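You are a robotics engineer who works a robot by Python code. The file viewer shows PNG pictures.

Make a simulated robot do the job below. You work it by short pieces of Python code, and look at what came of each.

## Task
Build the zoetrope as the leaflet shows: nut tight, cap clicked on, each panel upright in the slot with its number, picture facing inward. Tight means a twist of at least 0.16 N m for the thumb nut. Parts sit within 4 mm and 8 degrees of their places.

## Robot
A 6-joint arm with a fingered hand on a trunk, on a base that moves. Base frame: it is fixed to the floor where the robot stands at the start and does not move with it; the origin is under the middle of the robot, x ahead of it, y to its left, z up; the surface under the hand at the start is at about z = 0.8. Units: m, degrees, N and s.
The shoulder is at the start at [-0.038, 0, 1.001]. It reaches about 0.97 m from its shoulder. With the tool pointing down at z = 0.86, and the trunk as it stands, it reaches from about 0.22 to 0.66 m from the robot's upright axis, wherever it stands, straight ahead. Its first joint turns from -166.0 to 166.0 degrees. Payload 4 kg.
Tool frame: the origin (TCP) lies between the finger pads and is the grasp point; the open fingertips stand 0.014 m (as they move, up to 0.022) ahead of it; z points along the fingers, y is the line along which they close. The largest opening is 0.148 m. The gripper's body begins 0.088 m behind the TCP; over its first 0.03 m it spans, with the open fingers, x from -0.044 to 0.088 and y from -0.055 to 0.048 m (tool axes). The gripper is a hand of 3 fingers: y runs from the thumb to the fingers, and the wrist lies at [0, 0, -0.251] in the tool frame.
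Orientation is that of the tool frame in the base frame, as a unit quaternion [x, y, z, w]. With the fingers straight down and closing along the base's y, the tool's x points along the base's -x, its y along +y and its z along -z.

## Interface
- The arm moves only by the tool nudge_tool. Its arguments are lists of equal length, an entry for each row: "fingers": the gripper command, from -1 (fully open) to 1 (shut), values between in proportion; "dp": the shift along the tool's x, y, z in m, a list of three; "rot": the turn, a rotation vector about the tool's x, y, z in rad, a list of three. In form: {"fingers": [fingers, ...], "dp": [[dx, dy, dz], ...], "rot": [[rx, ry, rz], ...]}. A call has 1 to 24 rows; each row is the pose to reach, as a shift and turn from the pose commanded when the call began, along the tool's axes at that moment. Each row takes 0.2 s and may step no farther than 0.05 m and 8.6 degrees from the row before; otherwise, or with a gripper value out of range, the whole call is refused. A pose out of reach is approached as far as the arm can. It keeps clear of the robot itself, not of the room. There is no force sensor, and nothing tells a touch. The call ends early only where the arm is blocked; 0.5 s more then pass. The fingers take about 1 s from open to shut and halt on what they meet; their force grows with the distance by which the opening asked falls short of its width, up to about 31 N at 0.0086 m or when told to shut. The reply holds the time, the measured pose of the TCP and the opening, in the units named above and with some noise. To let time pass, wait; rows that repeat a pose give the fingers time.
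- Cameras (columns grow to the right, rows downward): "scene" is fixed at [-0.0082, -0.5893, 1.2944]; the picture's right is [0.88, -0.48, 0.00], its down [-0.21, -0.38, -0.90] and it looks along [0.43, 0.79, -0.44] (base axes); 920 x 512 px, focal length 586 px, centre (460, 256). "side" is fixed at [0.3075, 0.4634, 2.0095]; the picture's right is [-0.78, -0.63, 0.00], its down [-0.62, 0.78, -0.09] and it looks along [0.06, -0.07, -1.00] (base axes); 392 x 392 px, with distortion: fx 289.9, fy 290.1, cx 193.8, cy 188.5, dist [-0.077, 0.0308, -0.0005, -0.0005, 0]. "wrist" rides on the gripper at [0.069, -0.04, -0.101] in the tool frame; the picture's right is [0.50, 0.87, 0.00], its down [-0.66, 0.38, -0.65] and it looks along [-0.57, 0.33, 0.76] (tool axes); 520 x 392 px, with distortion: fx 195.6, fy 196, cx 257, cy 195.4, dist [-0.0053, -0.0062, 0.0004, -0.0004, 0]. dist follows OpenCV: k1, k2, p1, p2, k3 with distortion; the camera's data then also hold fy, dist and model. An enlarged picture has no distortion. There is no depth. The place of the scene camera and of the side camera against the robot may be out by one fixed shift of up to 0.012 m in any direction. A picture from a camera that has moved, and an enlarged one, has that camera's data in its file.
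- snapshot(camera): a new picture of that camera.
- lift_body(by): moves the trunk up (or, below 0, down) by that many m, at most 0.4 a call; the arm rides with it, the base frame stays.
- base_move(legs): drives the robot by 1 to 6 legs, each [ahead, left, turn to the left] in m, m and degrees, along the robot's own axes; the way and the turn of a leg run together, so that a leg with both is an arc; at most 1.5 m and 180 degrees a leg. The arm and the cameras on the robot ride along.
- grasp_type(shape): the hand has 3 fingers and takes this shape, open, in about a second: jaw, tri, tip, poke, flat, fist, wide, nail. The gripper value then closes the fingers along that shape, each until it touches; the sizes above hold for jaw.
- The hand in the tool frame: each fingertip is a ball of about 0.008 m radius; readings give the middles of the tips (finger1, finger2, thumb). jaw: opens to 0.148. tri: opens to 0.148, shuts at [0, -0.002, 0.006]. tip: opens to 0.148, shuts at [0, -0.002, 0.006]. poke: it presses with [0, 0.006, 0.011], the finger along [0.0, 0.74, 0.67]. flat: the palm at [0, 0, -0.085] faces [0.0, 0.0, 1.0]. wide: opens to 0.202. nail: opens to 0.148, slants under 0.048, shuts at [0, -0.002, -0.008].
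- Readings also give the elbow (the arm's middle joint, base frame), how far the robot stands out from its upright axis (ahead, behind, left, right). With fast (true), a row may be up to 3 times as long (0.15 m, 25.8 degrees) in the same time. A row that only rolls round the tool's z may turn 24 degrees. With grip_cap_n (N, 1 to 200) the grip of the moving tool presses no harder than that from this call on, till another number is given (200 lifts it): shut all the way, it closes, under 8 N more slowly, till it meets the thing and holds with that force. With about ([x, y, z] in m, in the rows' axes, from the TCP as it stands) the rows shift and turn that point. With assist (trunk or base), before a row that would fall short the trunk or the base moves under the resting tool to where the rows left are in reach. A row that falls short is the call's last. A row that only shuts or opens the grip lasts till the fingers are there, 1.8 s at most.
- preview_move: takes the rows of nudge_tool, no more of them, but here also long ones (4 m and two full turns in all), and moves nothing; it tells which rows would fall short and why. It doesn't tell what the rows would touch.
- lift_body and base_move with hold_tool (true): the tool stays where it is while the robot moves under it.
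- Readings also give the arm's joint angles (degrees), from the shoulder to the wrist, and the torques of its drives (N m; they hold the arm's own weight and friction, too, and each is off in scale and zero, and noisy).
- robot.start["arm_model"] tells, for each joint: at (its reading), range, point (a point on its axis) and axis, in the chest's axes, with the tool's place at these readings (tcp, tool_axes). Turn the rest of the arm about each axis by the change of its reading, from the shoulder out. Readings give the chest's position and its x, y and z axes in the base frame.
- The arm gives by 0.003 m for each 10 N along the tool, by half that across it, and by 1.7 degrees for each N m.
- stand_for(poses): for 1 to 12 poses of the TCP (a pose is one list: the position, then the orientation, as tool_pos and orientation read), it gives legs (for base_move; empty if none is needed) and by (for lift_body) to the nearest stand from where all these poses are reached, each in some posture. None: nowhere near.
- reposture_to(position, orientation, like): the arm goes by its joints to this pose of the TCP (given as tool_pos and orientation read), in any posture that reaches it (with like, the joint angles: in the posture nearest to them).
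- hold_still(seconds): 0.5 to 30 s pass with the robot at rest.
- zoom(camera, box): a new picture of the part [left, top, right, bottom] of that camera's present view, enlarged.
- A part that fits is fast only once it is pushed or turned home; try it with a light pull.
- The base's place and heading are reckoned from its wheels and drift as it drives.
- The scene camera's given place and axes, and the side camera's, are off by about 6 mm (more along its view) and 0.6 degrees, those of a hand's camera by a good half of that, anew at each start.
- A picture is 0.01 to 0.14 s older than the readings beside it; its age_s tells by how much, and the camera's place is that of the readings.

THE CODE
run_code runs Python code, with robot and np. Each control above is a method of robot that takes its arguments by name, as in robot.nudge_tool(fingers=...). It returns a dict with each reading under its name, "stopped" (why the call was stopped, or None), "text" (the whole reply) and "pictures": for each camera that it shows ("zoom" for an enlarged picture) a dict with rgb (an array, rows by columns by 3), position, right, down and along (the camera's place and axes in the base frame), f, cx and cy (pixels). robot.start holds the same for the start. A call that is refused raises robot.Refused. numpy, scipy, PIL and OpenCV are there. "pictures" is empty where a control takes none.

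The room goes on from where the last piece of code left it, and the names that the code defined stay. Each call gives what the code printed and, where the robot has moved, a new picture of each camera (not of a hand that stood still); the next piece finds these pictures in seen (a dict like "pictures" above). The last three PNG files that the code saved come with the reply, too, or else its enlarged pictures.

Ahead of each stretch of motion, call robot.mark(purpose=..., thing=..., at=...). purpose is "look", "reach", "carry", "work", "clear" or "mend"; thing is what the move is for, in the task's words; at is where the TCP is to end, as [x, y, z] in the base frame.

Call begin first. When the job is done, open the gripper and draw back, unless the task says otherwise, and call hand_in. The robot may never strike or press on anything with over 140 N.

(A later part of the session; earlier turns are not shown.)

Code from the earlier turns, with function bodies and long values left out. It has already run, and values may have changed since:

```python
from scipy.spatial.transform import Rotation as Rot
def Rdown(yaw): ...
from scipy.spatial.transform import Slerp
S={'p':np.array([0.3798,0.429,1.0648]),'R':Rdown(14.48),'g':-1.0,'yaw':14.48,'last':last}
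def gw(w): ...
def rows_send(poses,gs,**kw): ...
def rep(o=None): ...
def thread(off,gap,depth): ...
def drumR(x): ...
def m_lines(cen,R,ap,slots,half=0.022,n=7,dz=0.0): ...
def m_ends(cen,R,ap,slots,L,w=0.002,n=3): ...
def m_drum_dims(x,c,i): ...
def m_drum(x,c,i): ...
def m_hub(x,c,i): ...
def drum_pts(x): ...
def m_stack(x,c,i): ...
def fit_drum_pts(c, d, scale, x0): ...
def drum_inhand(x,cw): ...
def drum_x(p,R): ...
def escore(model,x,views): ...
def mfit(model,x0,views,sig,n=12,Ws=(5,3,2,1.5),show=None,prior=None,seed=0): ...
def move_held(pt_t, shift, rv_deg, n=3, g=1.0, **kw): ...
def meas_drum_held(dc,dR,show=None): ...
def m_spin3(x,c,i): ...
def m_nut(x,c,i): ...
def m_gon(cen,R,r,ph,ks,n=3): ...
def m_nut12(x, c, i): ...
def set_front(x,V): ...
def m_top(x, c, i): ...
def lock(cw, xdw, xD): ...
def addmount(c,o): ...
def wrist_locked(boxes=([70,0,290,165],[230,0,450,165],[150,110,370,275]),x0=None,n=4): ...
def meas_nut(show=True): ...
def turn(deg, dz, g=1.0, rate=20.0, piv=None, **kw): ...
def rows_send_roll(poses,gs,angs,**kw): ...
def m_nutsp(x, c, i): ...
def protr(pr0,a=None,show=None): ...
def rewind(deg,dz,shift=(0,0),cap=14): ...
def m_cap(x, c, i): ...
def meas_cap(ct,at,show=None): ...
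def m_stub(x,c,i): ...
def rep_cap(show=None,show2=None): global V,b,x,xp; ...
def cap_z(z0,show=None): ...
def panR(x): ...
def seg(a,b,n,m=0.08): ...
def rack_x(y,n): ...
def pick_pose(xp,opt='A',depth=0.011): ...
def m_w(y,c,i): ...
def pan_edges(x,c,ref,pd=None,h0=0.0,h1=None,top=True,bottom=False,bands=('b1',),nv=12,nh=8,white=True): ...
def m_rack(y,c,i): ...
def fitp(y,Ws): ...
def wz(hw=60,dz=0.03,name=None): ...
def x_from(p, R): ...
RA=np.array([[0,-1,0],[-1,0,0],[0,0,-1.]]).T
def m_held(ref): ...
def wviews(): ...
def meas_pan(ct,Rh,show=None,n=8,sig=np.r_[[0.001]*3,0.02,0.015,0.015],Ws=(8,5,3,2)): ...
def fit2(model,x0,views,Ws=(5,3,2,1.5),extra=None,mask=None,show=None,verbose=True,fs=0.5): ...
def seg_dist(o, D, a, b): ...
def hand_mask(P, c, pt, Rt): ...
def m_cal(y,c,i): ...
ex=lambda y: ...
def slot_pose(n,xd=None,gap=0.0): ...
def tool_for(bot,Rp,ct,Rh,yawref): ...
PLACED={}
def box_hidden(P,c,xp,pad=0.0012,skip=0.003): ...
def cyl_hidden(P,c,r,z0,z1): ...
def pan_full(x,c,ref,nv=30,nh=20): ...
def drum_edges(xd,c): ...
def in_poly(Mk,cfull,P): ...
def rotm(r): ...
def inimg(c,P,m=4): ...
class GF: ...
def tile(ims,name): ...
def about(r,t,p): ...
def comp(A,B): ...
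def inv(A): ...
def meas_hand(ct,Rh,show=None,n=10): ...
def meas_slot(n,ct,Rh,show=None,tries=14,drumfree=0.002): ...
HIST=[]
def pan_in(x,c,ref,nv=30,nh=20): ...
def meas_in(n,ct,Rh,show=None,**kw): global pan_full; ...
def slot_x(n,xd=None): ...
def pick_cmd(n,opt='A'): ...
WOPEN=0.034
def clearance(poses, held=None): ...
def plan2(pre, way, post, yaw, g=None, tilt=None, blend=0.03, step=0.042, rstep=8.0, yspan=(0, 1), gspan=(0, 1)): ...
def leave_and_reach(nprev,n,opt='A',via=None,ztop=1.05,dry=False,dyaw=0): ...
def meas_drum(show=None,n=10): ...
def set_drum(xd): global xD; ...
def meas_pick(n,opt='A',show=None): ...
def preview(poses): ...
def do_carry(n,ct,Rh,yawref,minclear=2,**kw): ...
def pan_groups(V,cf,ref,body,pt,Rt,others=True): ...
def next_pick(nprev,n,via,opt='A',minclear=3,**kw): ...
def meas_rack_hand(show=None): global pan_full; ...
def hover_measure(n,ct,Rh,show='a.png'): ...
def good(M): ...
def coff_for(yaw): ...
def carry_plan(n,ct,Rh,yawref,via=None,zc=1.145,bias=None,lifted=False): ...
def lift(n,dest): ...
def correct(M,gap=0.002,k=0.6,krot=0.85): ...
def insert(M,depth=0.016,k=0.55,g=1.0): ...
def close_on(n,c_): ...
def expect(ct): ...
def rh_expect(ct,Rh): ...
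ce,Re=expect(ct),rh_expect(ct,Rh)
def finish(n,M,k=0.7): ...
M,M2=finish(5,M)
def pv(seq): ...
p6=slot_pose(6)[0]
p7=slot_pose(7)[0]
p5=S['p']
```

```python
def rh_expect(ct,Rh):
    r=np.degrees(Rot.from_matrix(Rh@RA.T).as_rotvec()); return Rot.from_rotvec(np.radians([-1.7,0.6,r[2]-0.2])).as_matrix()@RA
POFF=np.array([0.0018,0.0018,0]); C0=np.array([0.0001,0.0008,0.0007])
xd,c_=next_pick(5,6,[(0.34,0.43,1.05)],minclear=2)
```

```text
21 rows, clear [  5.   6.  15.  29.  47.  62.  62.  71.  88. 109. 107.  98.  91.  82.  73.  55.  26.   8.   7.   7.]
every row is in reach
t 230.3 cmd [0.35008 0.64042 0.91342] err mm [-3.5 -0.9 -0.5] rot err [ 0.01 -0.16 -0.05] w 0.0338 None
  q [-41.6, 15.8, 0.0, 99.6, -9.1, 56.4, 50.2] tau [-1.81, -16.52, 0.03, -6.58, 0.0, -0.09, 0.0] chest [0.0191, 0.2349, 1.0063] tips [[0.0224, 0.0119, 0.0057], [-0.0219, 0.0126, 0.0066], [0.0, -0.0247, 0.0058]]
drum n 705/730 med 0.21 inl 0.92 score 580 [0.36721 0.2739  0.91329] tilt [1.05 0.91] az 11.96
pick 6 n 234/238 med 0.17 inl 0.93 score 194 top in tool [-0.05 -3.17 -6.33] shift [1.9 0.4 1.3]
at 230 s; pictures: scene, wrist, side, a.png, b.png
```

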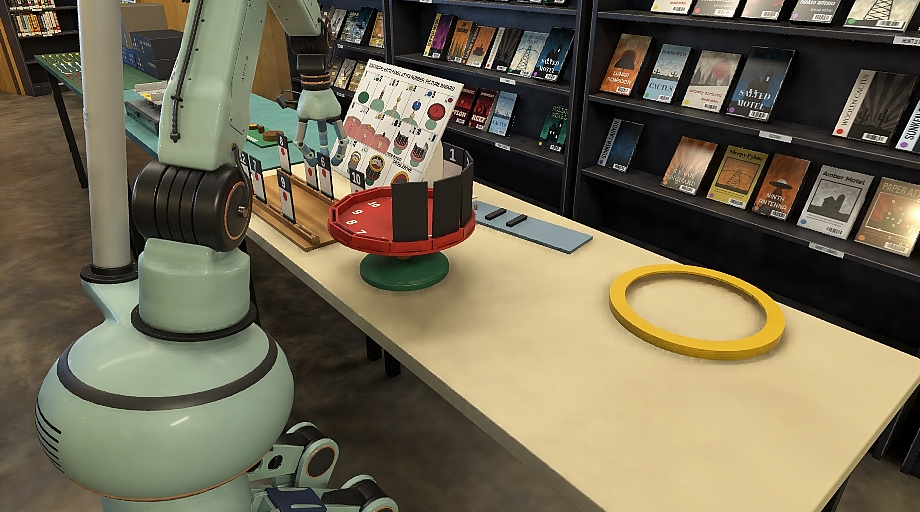

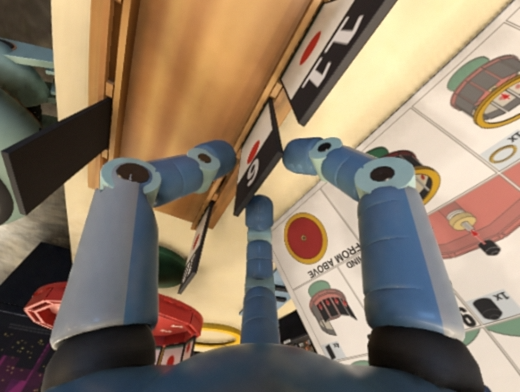

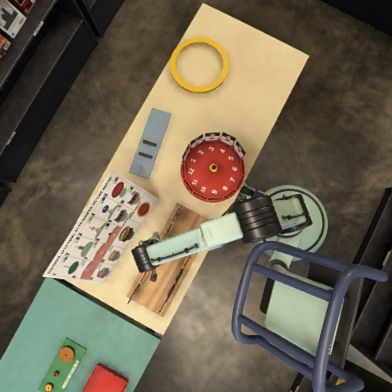

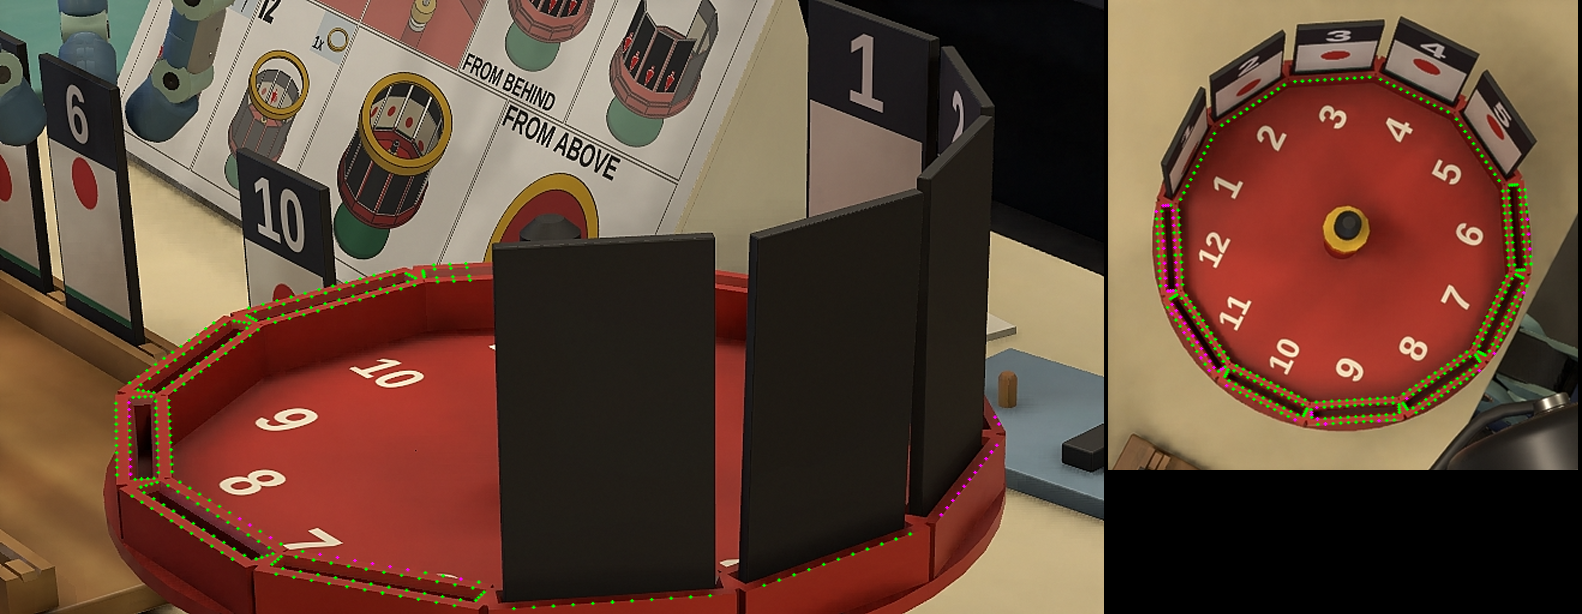

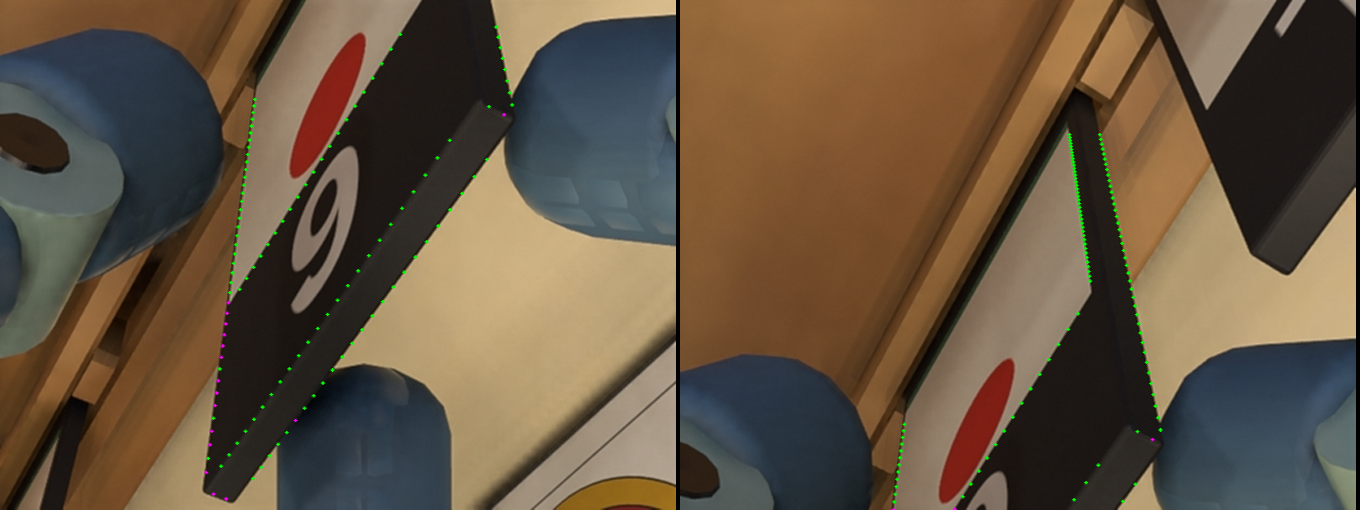

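```python
set_drum(xd)
def carry_split(n,ce,Re,yawref,minclear=2,check=True,**kw):
    (poses,gs),yaw,p=carry_plan(n,ce,Re,yawref,**kw); cl=clearance([(S['p'],S['R'])]+poses,held=True); print(len(poses),'rows, yaw',round(yaw,1),'clear',cl); assert cl.min()>=minclear
    if check: t=preview(poses); print(t.split('\n')[0][:250]); assert 'every row' in t
    robot.mark(purpose='carry',thing='panel %d'%n,at=[float(v) for v in p-[0,0,0.0205]])
    o=rows_send(poses[:-5],gs[:-5]); S['yaw']=yaw; rep(o); assert not o['stopped']
    ct,Rh=meas_hand(ce,Re,n=20); return descend(n,ct,Rh,kw.get('bias'))
def descend(n,ct,Rh,bias=None):
    b0,Rp=slot_pose(n,gap=0.004); p,yaw,tilt,Rt=tool_for(b0,Rp,ct,Rh,S['yaw']); p=p+coff_for(yaw); ax=Rp[:,2]/Rp[2,2]
    if bias is None: bias=Rp[:,1]*0.005 if n<12 else -Rp[:,0]*0.005
    bias=np.r_[bias[:2],0]; sl=Slerp([0,1],Rot.from_matrix([S['R'],Rt]))
    poses=[(p+ax*(z-p[2])+bias*k,sl(f).as_matrix()) for z,k,f in ((1.112,0.9,0.8),(1.078,0.5,1),(1.045,0.1,1),(p[2]+0.007,0,1),(p[2],0,1))]
    o=rows_send(poses,[1.0]*5); S['yaw']=yaw; rep(o); return ct,Rh
o=close_on(6,c_); ct,Rh=meas_rack_hand(); ce,Re=expect(ct),rh_expect(ct,Rh)
ct,Rh=carry_split(6,ce,Re,-228); M=hover_measure(6,ct,Rh); HIST.append((6,M)); print(good(M))
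```

```text
t 231.8 cmd [0.35008 0.64042 0.91342] err mm [-3.4 -0.9 -0.8] rot err [ 0.01 -0.16 -0.05] w 0.0037 None
  q [-41.6, 15.8, 0.0, 99.6, -9.1, 56.3, 50.2] tau [-2.09, -16.24, 0.1, -6.64, 0.0, 0.0, -0.03] chest [0.0192, 0.2349, 1.0063] tips [[0.0069, 0.0052, 0.0064], [-0.0062, 0.0059, 0.0057], [0.0002, -0.0112, 0.0064]]
n 202/210 med 0.16 inl 0.96 score 179 in hand [ 0.3  -5.2  -6.72] [-0.7   0.13  0.82] bottom [  0.53  -3.86 103.08]
28 rows, yaw -227.5 clear [ 13.  13.  13.  13.  13.  23.  49.  74.  81.  89.  97. 104. 114. 122. 129. 122. 100.  84.  76.  75.  69.  45.  20.  11.   8.   6.   5.   2.]
every row is in reach
t 236.9 cmd [0.27959 0.19481 1.128  ] err mm [-0.8 -1.2 -1.4] rot err [ 0.48  0.2  -0.09] w 0.002 None
  q [41.9, -31.9, 0.0, 116.2, 10.3, 88.8, 110.3] tau [-0.64, -2.6, -0.08, -7.14, 0.02, -0.05, 0.0] chest [0.0192, 0.2349, 1.0063] tips [[0.006, 0.0035, 0.0056], [-0.006, 0.0029, 0.0047], [-0.0001, -0.0101, 0.0055]]
n 238/248 med 0.19 inl 0.95 score 208 in hand [ 0.65 -5.21 -7.7 ] [-1.82 -1.45  0.19] bottom [ -2.13  -1.72 102.01]
t 238.4 cmd [0.28076 0.19268 1.01985] err mm [-0.5 -2.3 -0.7] rot err [ 0.05 -0.03  0.33] w 0.002 None
  q [37.0, -31.2, 0.0, 133.5, 9.1, 68.0, 112.3] tau [0.15, -2.96, -0.03, -6.77, 0.11, -0.12, -0.07] chest [0.0192, 0.2349, 1.0063] tips [[0.006, 0.0035, 0.0056], [-0.006, 0.0029, 0.0047], [-0.0001, -0.0114, 0.0064]]
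n 218/243 med 0.19 inl 0.94 score 188 in hand [ 0.61 -5.28 -7.62] [-1.81 -1.15  0.11] bottom [ -1.6   -1.82 102.1 ]
n 708/745 med 0.19 inl 0.96 score 616 | slot 6 bottom off (inward,along,up) mm [-1.39 -0.53  2.45] turn in slot axes [-0.12  0.1   0.32]
  cam shift [-0.8  0.5  0.3] [-0.   -0.12  0.05] drum turn 0.08 in hand [ 0.59 -5.25 -7.52] [-1.8  -1.17  0.12] cmd-tool mm [2.12 1.93 2.07]
True
at 238 s; pictures: scene, wrist, side, a.png
```

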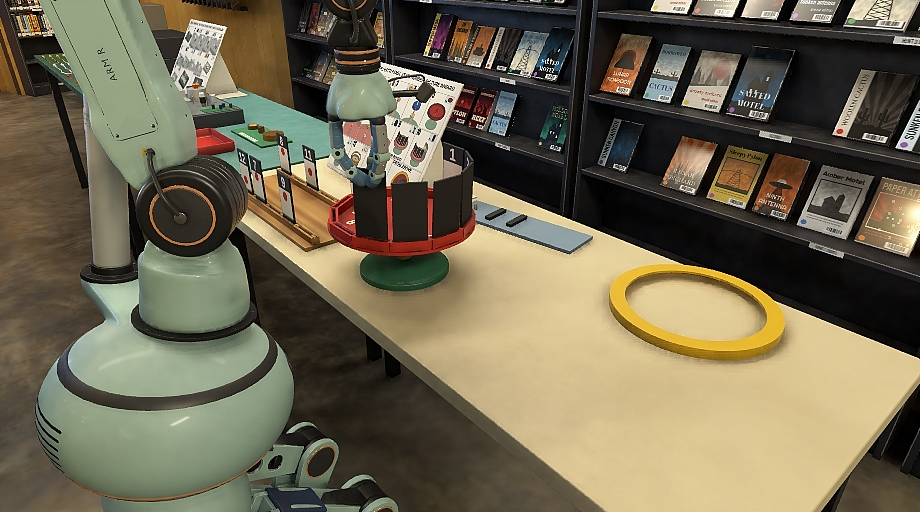

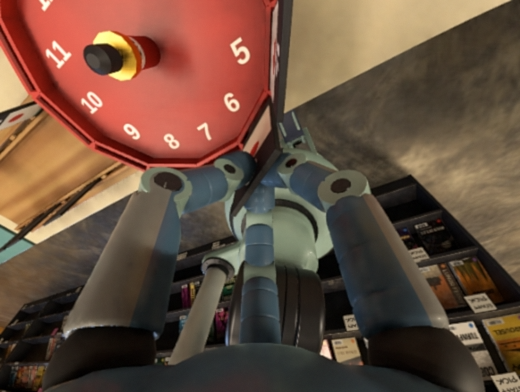

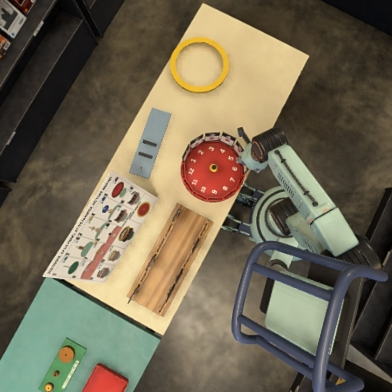

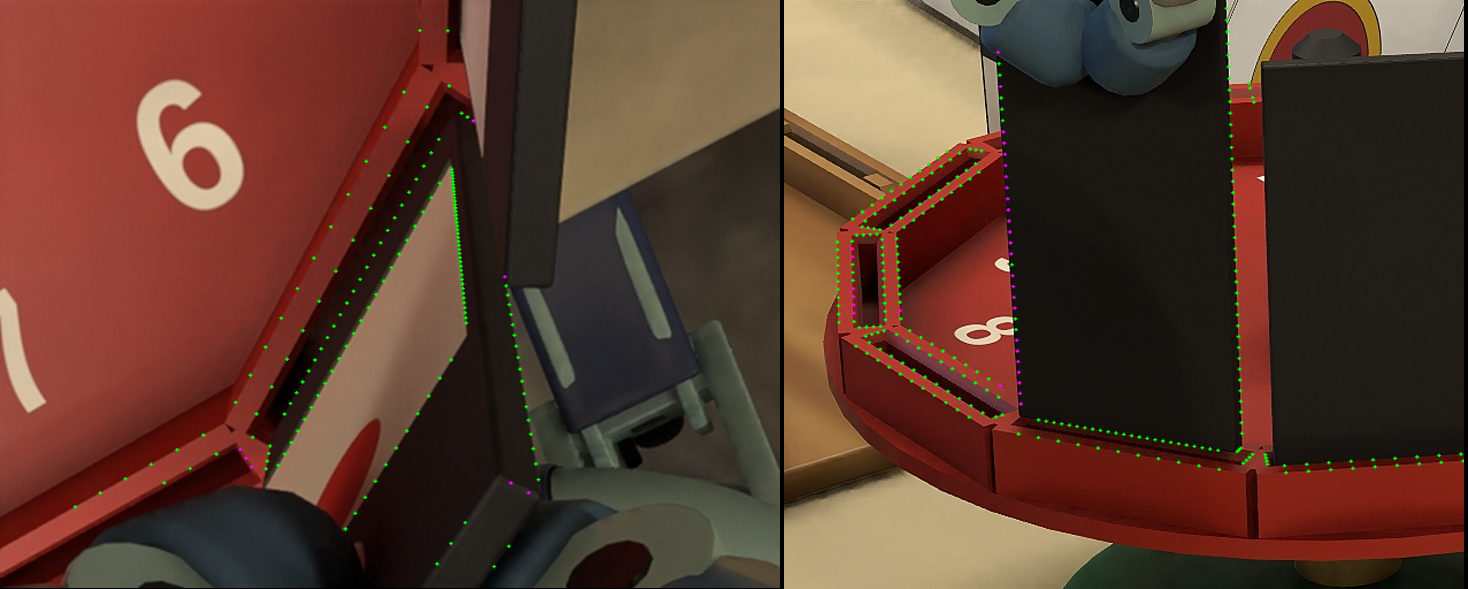

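```python
def insert(M,depth=0.016,k=0.55,g=1.0):
    dd=M['R0']@(M['d']*np.r_[np.abs(M['d'][:2])>0.0006,0]); p1=S['p']-dd*k; gap=M['d'][2]; up=M['R0'][:,2]
    zs=([-(gap-0.0012)] if gap>0.003 or np.abs(M['d'][:2]).max()>0.001 else [])+[-(gap+0.002),-(gap+0.007),-(gap+0.013),-(gap+depth)]
    o=rows_send([(p1+up*z,S['R']) for z in zs],[g]*len(zs)); rep(o); return o
M,M2=finish(6,M)
```

```text
t 239.8 cmd [0.28103 0.19353 1.00111] err mm [-0.4 -0.6 -0.6] rot err [ 0.05 -0.03  0.33] w 0.0018 None
  q [35.9, -30.2, 0.0, 135.9, 9.1, 64.5, 112.8] tau [-0.62, -2.78, 0.13, -6.85, -0.07, -0.11, 0.03] chest [0.0192, 0.2349, 1.0063] tips [[0.006, 0.0035, 0.0056], [-0.006, 0.0029, 0.0047], [-0.0001, -0.0114, 0.0064]]
n 204/209 med 0.15 inl 0.93 score 179 in hand [ 0.54 -5.24 -7.36] [-1.57 -1.36  0.58] bottom [ -2.08  -2.24 102.37]
n 624/662 med 0.20 inl 0.97 score 533 | slot 6 bottom off (inward,along,up) mm [  0.36  -0.5  -15.42] turn in slot axes [-0.05 -0.02  0.02]
  cam shift [-2.8  0.5  0.8] [ 0.11 -0.06  0.13] drum turn -0.05 in hand [ 0.57 -5.26 -7.4 ] [-1.58 -1.37  0.57] cmd-tool mm [1.66 1.38 1.06]
at 240 s; pictures: scene, wrist, side, b.png
```

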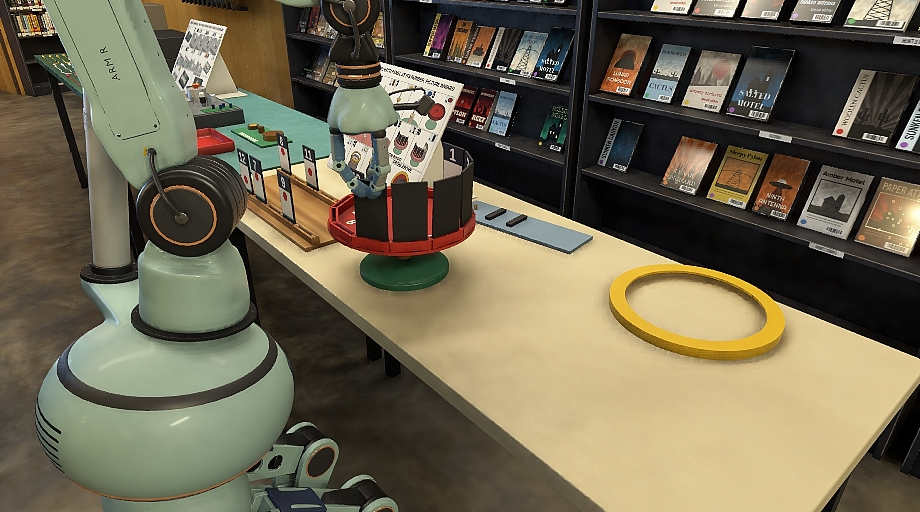

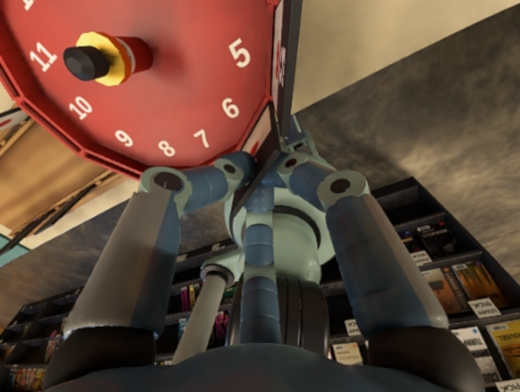

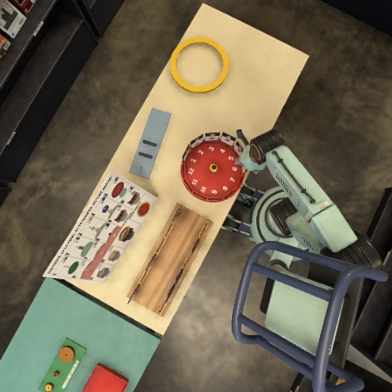

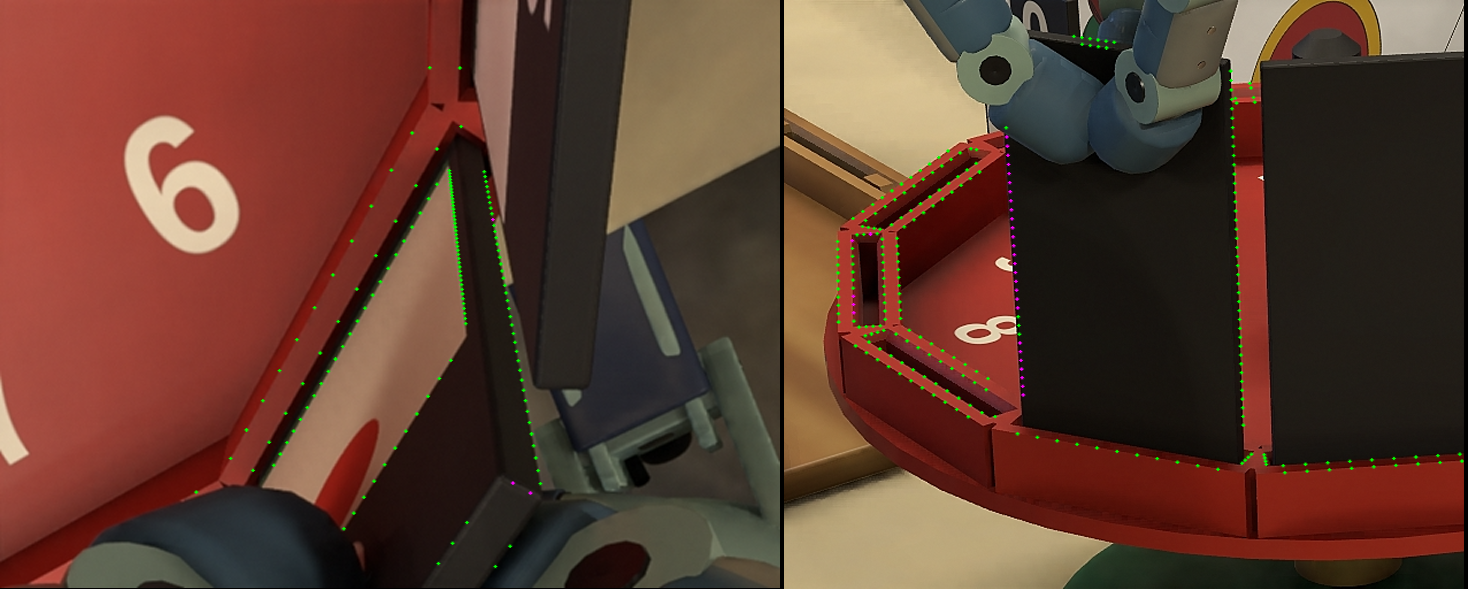

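```python
PLACED[6]=slot_x(6)
xd,c_=next_pick(6,7,[(0.29,0.44,1.05)],minclear=2)
```

```text
24 rows, clear [  3.   4.  16.  28.  38.  58.  78.  87. 104. 121. 122. 109. 100.  93.  87.  81.  78.  69.  52.  26.   8.   7.   7.]
would fall short: row 19, 20, 21, 22, 23 (row 19: the arm would meet the robot's body; short by 0.019 m and 5.0 degrees; another posture of the arm reaches the last pose; with assist the robot looks for a place from which the rows are in reach)
Traceback (most recent call last):
  File "code123", line 2, in <module>
    xd,c_=next_pick(6,7,[(0.29,0.44,1.05)],minclear=2)
          ~~~~~~~~~^^^^^^^^^^^^^^^^^^^^^^^^^^^^^^^^^^^
  File "code107", line 5, in next_pick
    t=preview(P[1:]); print(t.split('\n')[0]); assert 'every row is in reach' in t
                                                      ^^^^^^^^^^^^^^^^^^^^^^^^^^^^
AssertionError
at 240 s; pictures: scene, wrist, side
```

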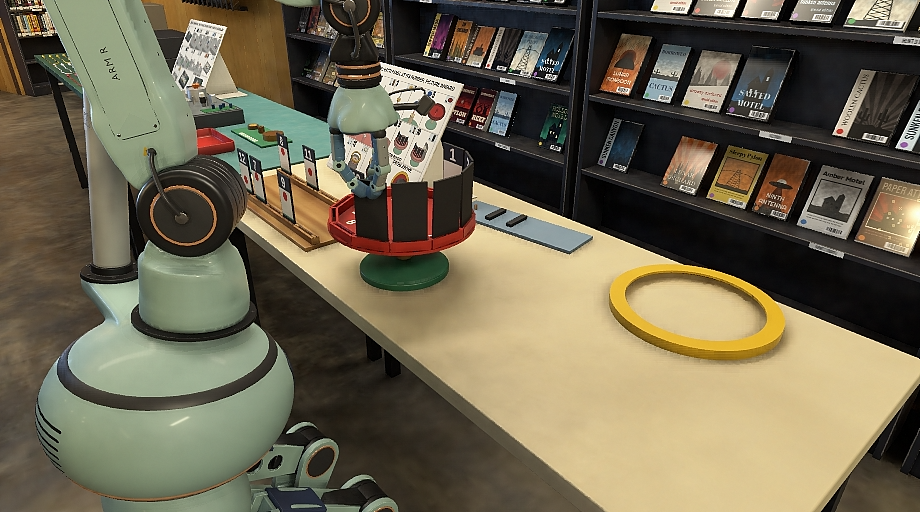

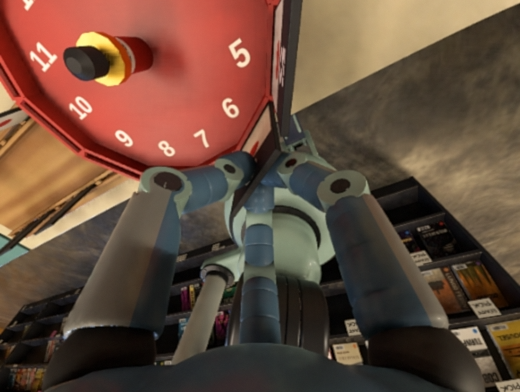

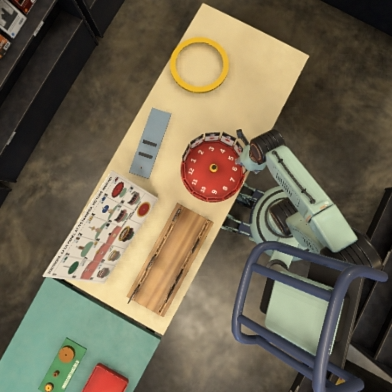

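```python
def probe(pt_,yaw=-79.6,tilt=(0,0,0)):
    R=Rot.from_rotvec(np.radians(tilt)).as_matrix()@Rdown(yaw)
    poses=[(np.array([0.28,0.195,1.05]),S['R']),(np.array([0.32,0.44,1.05]),Rdown(-150)),(np.array([0.33,pt_[1],pt_[2]]),R),(np.array(pt_,float),R)]
    t=preview(poses).split('\n')[0]; return t
import re
for n in (7,12):
    pp,_=pick_cmd(n); print(n,pp)
    for z in (0.913,0.94,0.96,0.99,1.035):
        t=probe((pp[0],pp[1],z)); print('  ',z,t[:130])
```

```text
7 [0.21423 0.68655 0.91342]
   0.913 every row is in reach
   0.94 every row is in reach
   0.96 would fall short: row 4 (row 4: the arm would meet the robot's body; short by 0.005 m and 0.0 degrees; the last pose is in reach w
   0.99 would fall short: row 4 (row 4: the arm would meet the robot's body; short by 0.016 m and 0.0 degrees; the last pose is in reach w
   1.035 would fall short: row 4 (row 4: the arm would meet the robot's body; short by 0.026 m and 0.0 degrees; the last pose is in reach w
12 [0.20155 0.75538 0.91342]
   0.913 every row is in reach
   0.94 every row is in reach
   0.96 every row is in reach
   0.99 every row is in reach
   1.035 every row is in reach
at 240 s; pictures: scene, wrist, side
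```

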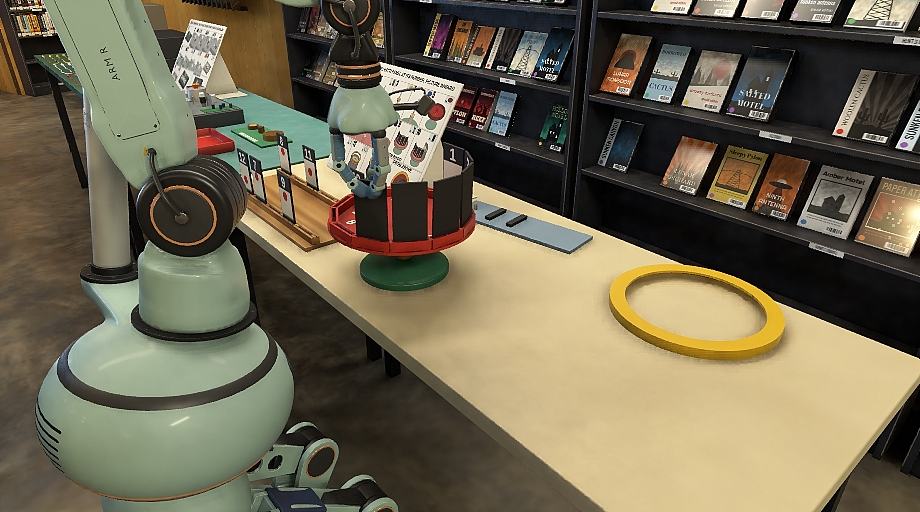

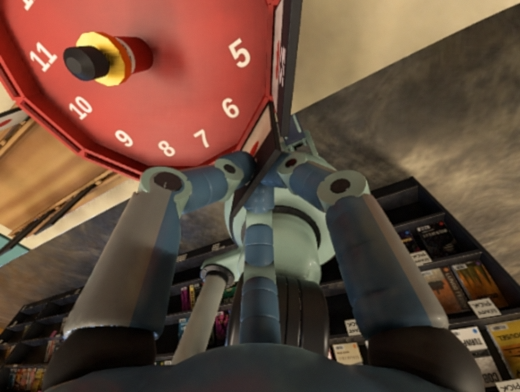

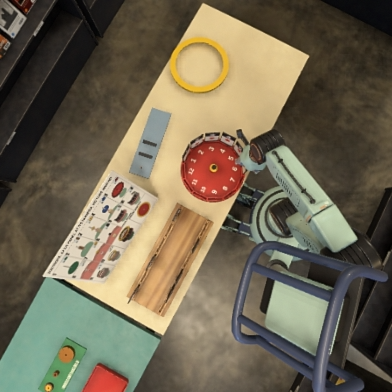

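```python
pp,yaw7=pick_cmd(7); nn=Rdown(yaw7)[:,1]; up=np.array([0,0,1.]); p0=S['p'].copy(); g0=S['g']; S['g']=gw(0.028)
post=[pp+nn*a+up*b for a,b in ((0.036,0.060),(0.015,0.044),(0.003,0.033),(0,0.018),(0,0.004),(0,0))]
poses,gs=plan2([p0+up*0.012,p0+up*0.032],[(p0[0],p0[1],1.05),(0.29,0.44,1.05),pp+nn*0.062+[0,-0.02,0.085]],post,yaw7,g=gw(WOPEN),tilt=[0,0,0],blend=[0.02,0.05,0.04],gspan=(0,0.3)); S['g']=g0
print(len(poses),clearance([(p0,S['R'])]+poses)); print(preview(poses).split('\n')[0][:200])
R7=Rdown(yaw7); out=[pp+nn*a+up*b for a,b in ((0,0.005),(0,0.018),(0.003,0.030),(0.02,0.05),(0.042,0.085),(0.055,0.122))]
print(preview([poses[5],poses[12],poses[17]]+poses[-5:]+[(p,R7) for p in out]+[(np.array([0.29,0.55,1.10]),Rdown(-130)),(np.array([0.29,0.44,1.145]),Rdown(-180)),(np.array([0.26,0.3,1.145]),Rdown(-240)),(np.array([0.251,0.25,1.145]),Rdown(-259)),(np.array([0.251,0.25,1.0]),Rdown(-259))]).split('\n')[0][:200])
```

```text
25 [  3.   4.  16.  28.  37.  56.  78.  85. 101. 121. 123. 114. 105.  99.  93.  91.  89.  77.  63.  42.  24.  17.   8.   7.   7.]
every row is in reach
every row is in reach
at 240 s; pictures: scene, wrist, side
```

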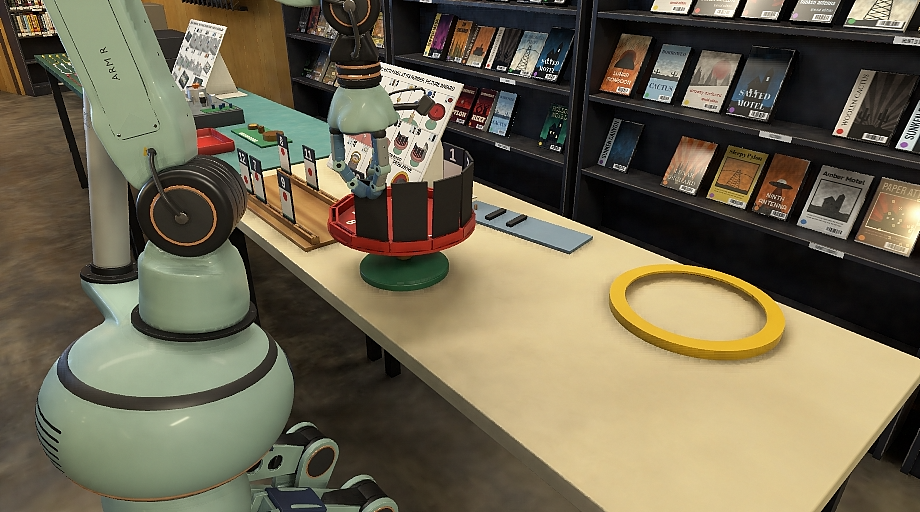

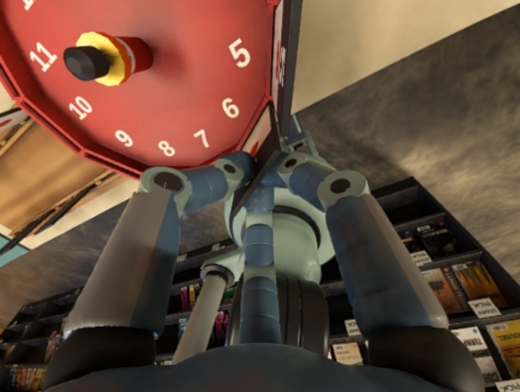

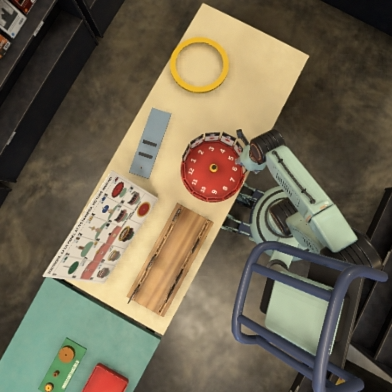

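```python
poses=poses[:-3]+[(pp+up*0.012,R7),(pp,R7)]; gs=gs[:-1]
robot.mark(purpose='clear',thing='panel 6',at=[float(p0[0]),float(p0[1]),1.05])
o=rows_send([(p0,S['R'].copy())],[gw(0.028)])
robot.mark(purpose='reach',thing='panel 7',at=[float(v) for v in pp])
o=rows_send(poses,gs); S['yaw']=yaw7; rep(o)
xd=meas_drum('a.png'); c_=meas_pick(7,show='b.png')
```

```text
t 246.6 cmd [0.21423 0.68655 0.91342] err mm [-0.9 -1.6 -1.5] rot err [-0.15 -0.18 -0.13] w 0.034 None
  q [-59.0, 15.1, 0.0, 104.7, -12.0, 55.0, 69.6] tau [-1.94, -15.47, 0.04, -6.67, 0.04, -0.11, -0.04] chest [0.0192, 0.2349, 1.0063] tips [[0.0215, 0.0122, 0.006], [-0.0201, 0.0133, 0.0059], [-0.0003, -0.0233, 0.0062]]
drum n 554/573 med 0.21 inl 0.90 score 452 [0.36724 0.2739  0.91336] tilt [1.21 0.7 ] az 11.85
pick 7 n 235/240 med 0.18 inl 0.97 score 193 top in tool [ 1.49 -4.9  -6.39] shift [2.4 0.8 1.3]
at 247 s; pictures: scene, wrist, side, a.png, b.png
```

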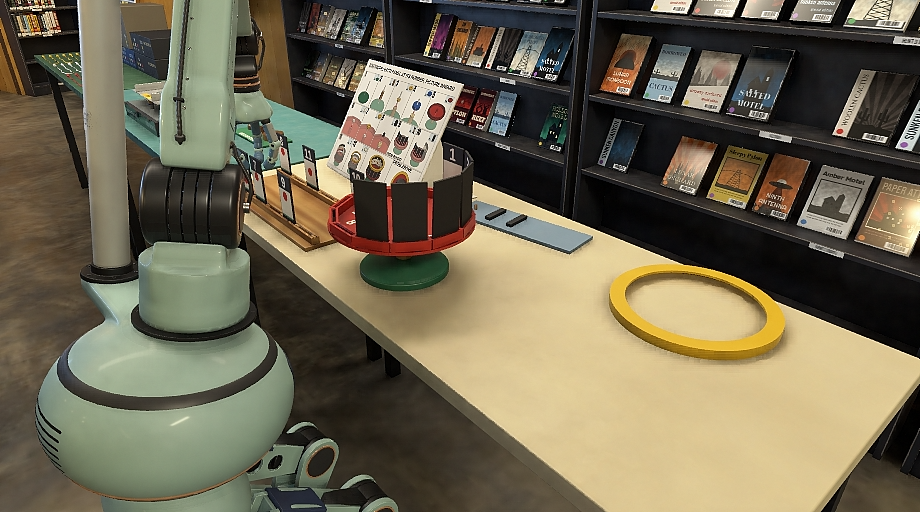

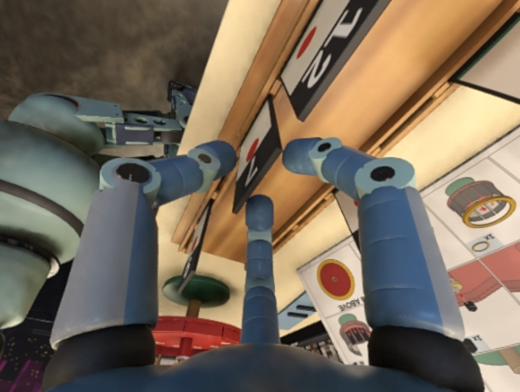

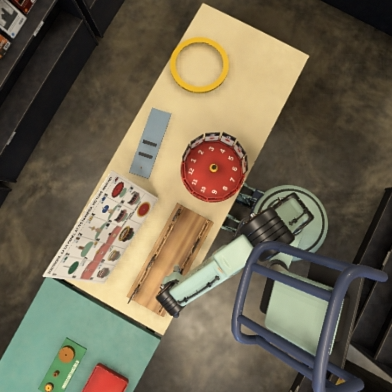

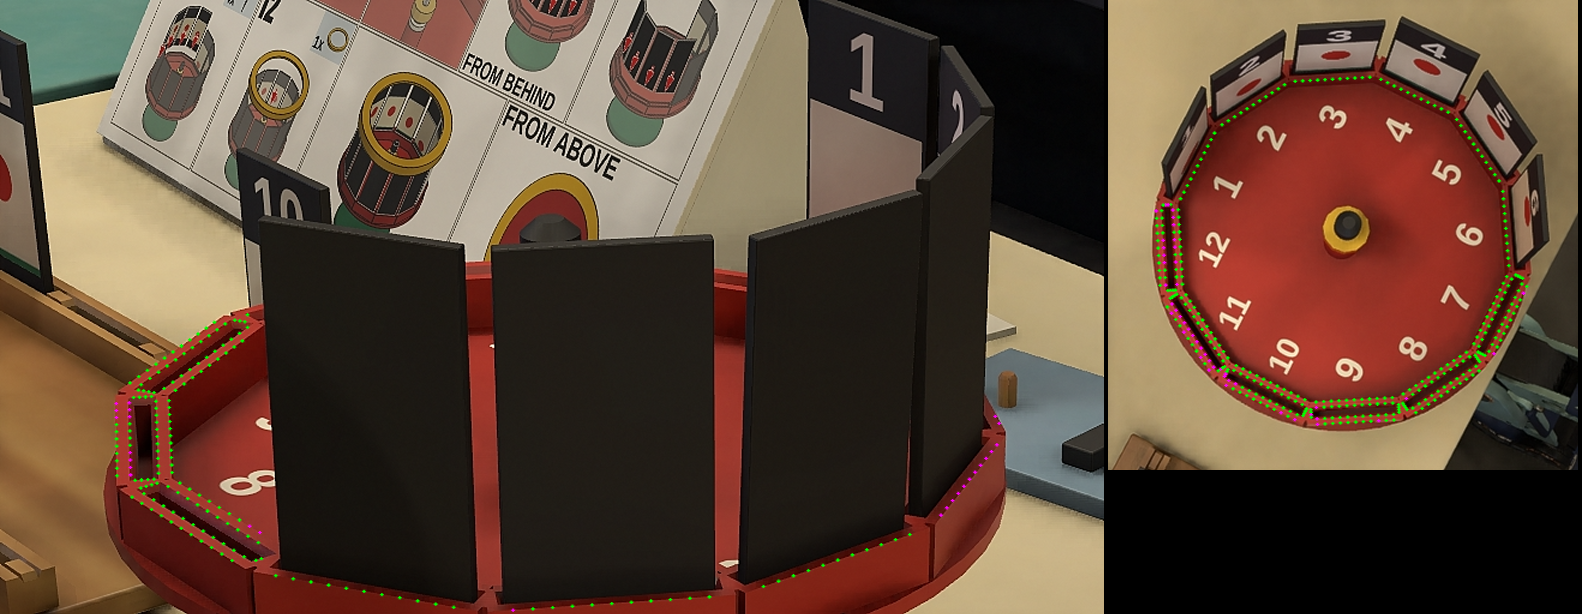

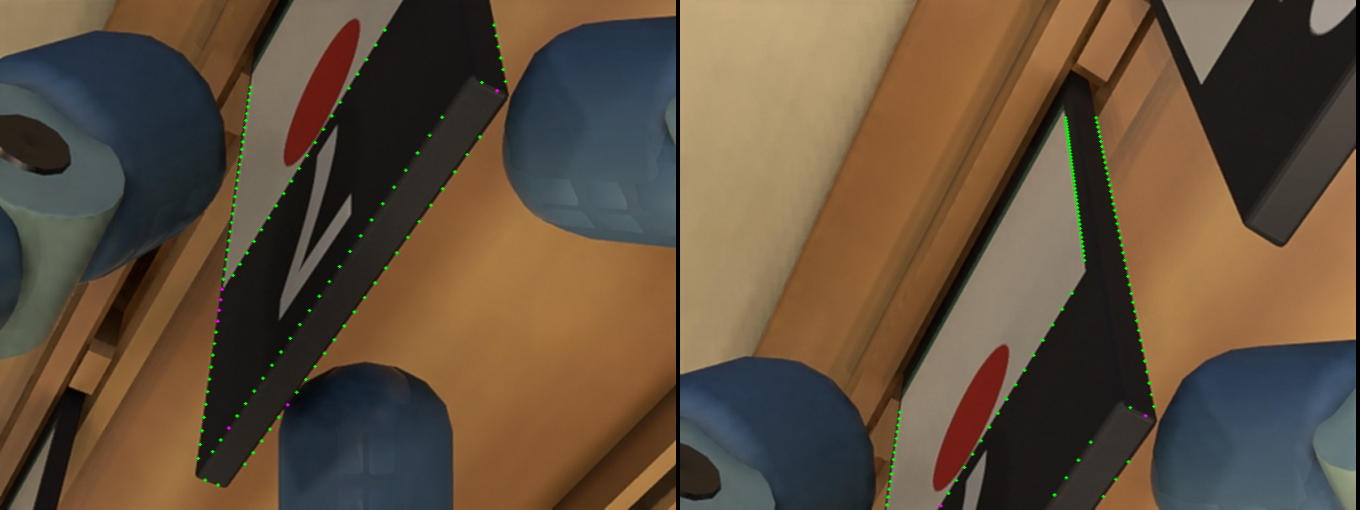

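```python
set_drum(xd); C0=np.array([0.0004,0.0009,0.0012])
def carry_plan(n,ct,Rh,yawref,via=None,zc=1.145,bias=None,lifted=False,pre=None,yspan=(0,1)):
    p0=S['p'].copy(); up=np.array([0,0,1.]); b0,Rp=slot_pose(n,gap=0.0045); p,yaw,tilt,_=tool_for(b0,Rp,ct,Rh,yawref); p=p+coff_for(yaw)
    if bias is None: bias=Rp[:,1]*0.005 if n<12 else -Rp[:,0]*0.005      # away from the neighbour already in
    d=p[:2]-p0[:2]; L=np.linalg.norm(d); u=d/L; bias=np.r_[bias[:2],0]; ax=Rp[:,2]/Rp[2,2]
    way=(via if via is not None else [np.r_[p0[:2],1.065],np.r_[p0[:2]+u*min(0.2,L*0.4),zc]])+[p+ax*(zc-p[2])+bias]
    post=[p+ax*(z-p[2])+bias*k for z,k in ((1.128,1),(1.105,1),(1.072,0.5),(1.043,0.1),(p[2]+0.007,0),(p[2],0))]
    pre=[p0+up*z for z in (0.005,0.018,0.045,0.085,0.12)] if pre is None else [p0+np.array(q) for q in pre]
    return plan2(pre,way,post,yaw,tilt=tilt,blend=[0.03]+[0.05]*(len(way)-2)+[0.03],yspan=yspan),yaw,p
o=close_on(7,c_); ct,Rh=meas_rack_hand(); ce,Re=expect(ct),rh_expect(ct,Rh); p0=S['p'].copy()
kw7=dict(pre=[up*0.006,up*0.018,up*0.030+nn*0.003],via=[p0+nn*0.035+up*0.06,p0+nn*0.062+up*0.135+[0,-0.03,0],(0.29,0.42,1.14)],zc=1.14)
(poses,gs),yaw,p=carry_plan(7,ce,Re,-258,**kw7); print(len(poses),yaw,clearance([(S['p'],S['R'])]+poses,held=True)); print(preview(poses).split('\n')[0][:200]); print(preview(poses[:24]).split('\n')[0][:200])
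```

```text
t 248.1 cmd [0.21423 0.68655 0.91342] err mm [-0.9 -1.6 -1.2] rot err [-0.15 -0.18 -0.13] w 0.0057 None
  q [-58.9, 15.0, 0.0, 104.8, -12.0, 54.9, 69.6] tau [-2.28, -15.14, -0.22, -6.37, -0.05, -0.02, -0.04] chest [0.0192, 0.2349, 1.0063] tips [[0.0109, 0.0065, 0.0057], [-0.0068, 0.0049, 0.0069], [0.0001, -0.0135, 0.0061]]
n 197/210 med 0.15 inl 0.95 score 171 in hand [ 1.8  -4.61 -6.66] [0.56 0.04 0.87] bottom [  1.88  -5.69 103.13]
29 -257.52843122783884 [ 13.  13.  13.  15.  33.  51.  53.  52.  56.  58.  58.  64.  72.  80.  92. 107. 120. 120. 113.  99.  92.  70.  45.  21.  13.  10.   8.   7.   4.]
every row is in reach
every row is in reach
at 248 s; pictures: scene, wrist, side, 884_zoom.png, 885_zoom.png
```

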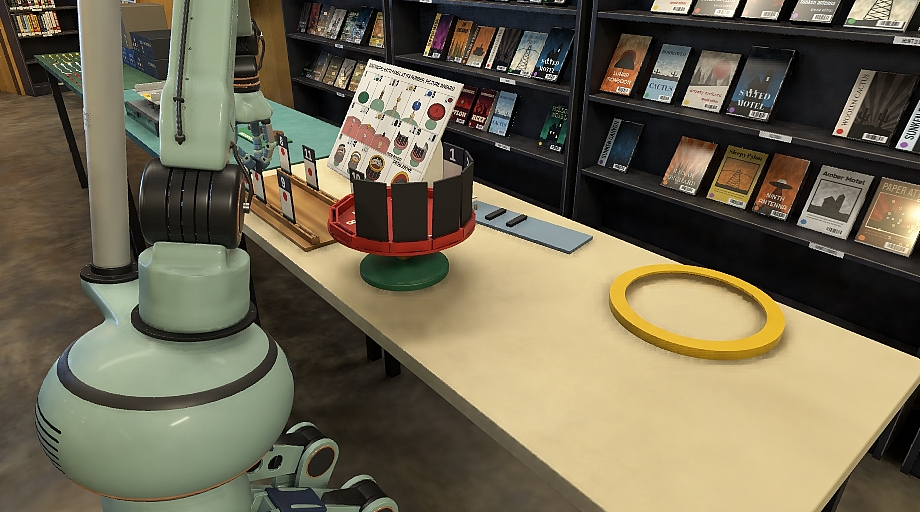

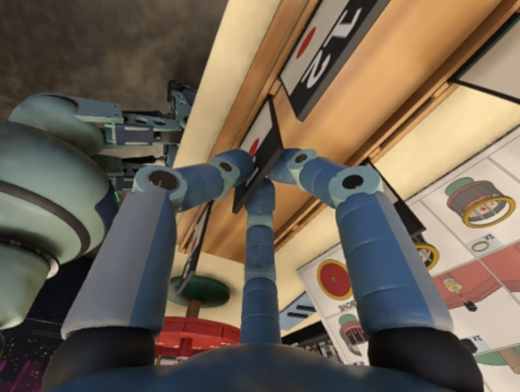

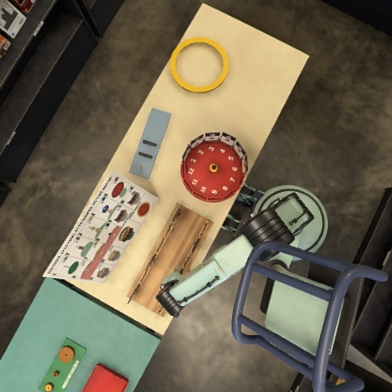

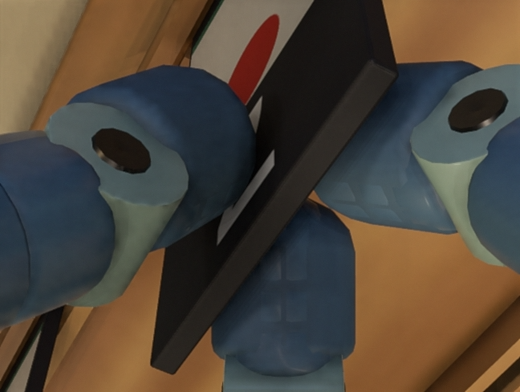

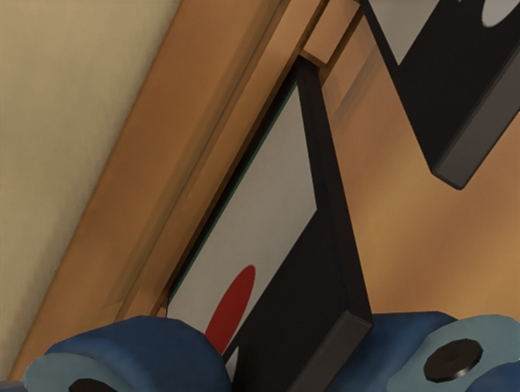

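```python
kw7['pre']=[up*0.002,up*0.014,up*0.030+nn*0.002]
ct,Rh=carry_split(7,ce,Re,-258,**kw7); M=hover_measure(7,ct,Rh); HIST.append((7,M)); print(good(M))
```

```text
29 rows, yaw -257.5 clear [ 13.  13.  13.  15.  32.  50.  53.  52.  56.  57.  58.  64.  72.  80.  92. 107. 120. 120. 113.  99.  92.  70.  45.  21.  13.  10.   8.   7.   4.]
every row is in reach
t 253.6 cmd [0.25296 0.25177 1.128  ] err mm [ 0.  -1.6  0.1] rot err [ 0.07 -0.06 -0.06] w 0.0038 None
  q [23.7, -39.1, 0.0, 119.7, 6.8, 88.5, 158.5] tau [-0.46, -0.73, -0.06, -7.28, 0.06, 0.05, -0.03] chest [0.0191, 0.2349, 1.0063] tips [[0.0066, 0.0048, 0.0038], [-0.0049, 0.0046, 0.0053], [0.0007, -0.0101, 0.0061]]
n 239/249 med 0.19 inl 0.98 score 212 in hand [ 2.25 -4.11 -7.98] [-1.48  0.02 -0.03] bottom [  2.29  -1.28 101.78]
t 254.9 cmd [0.25309 0.24954 1.0212 ] err mm [-1.2 -2.   1.7] rot err [0.25 0.03 0.29] w 0.0038 None
  q [20.9, -38.0, 0.0, 136.6, 6.2, 70.5, 159.9] tau [-1.03, -0.79, -0.03, -7.18, -0.02, -0.15, -0.01] chest [0.0192, 0.2349, 1.0063] tips [[0.0066, 0.0048, 0.0038], [-0.0049, 0.0046, 0.0053], [0.0007, -0.0101, 0.0061]]
n 223/252 med 0.17 inl 0.92 score 191 in hand [ 2.26 -4.21 -7.94] [-1.76 -0.   -0.  ] bottom [  2.25  -0.83 101.81]
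n 651/667 med 0.21 inl 0.95 score 552 | slot 7 bottom off (inward,along,up) mm [-2.01  0.13  4.67] turn in slot axes [0.4  0.49 0.11]
  cam shift [-0.6  0.   1. ] [-0.05  0.01  0.06] drum turn 0.09 in hand [ 2.26 -4.18 -7.87] [-1.77 -0.07 -0.02] cmd-tool mm [2.57 1.16 0.41]
False
at 255 s; pictures: scene, wrist, side, a.png
```

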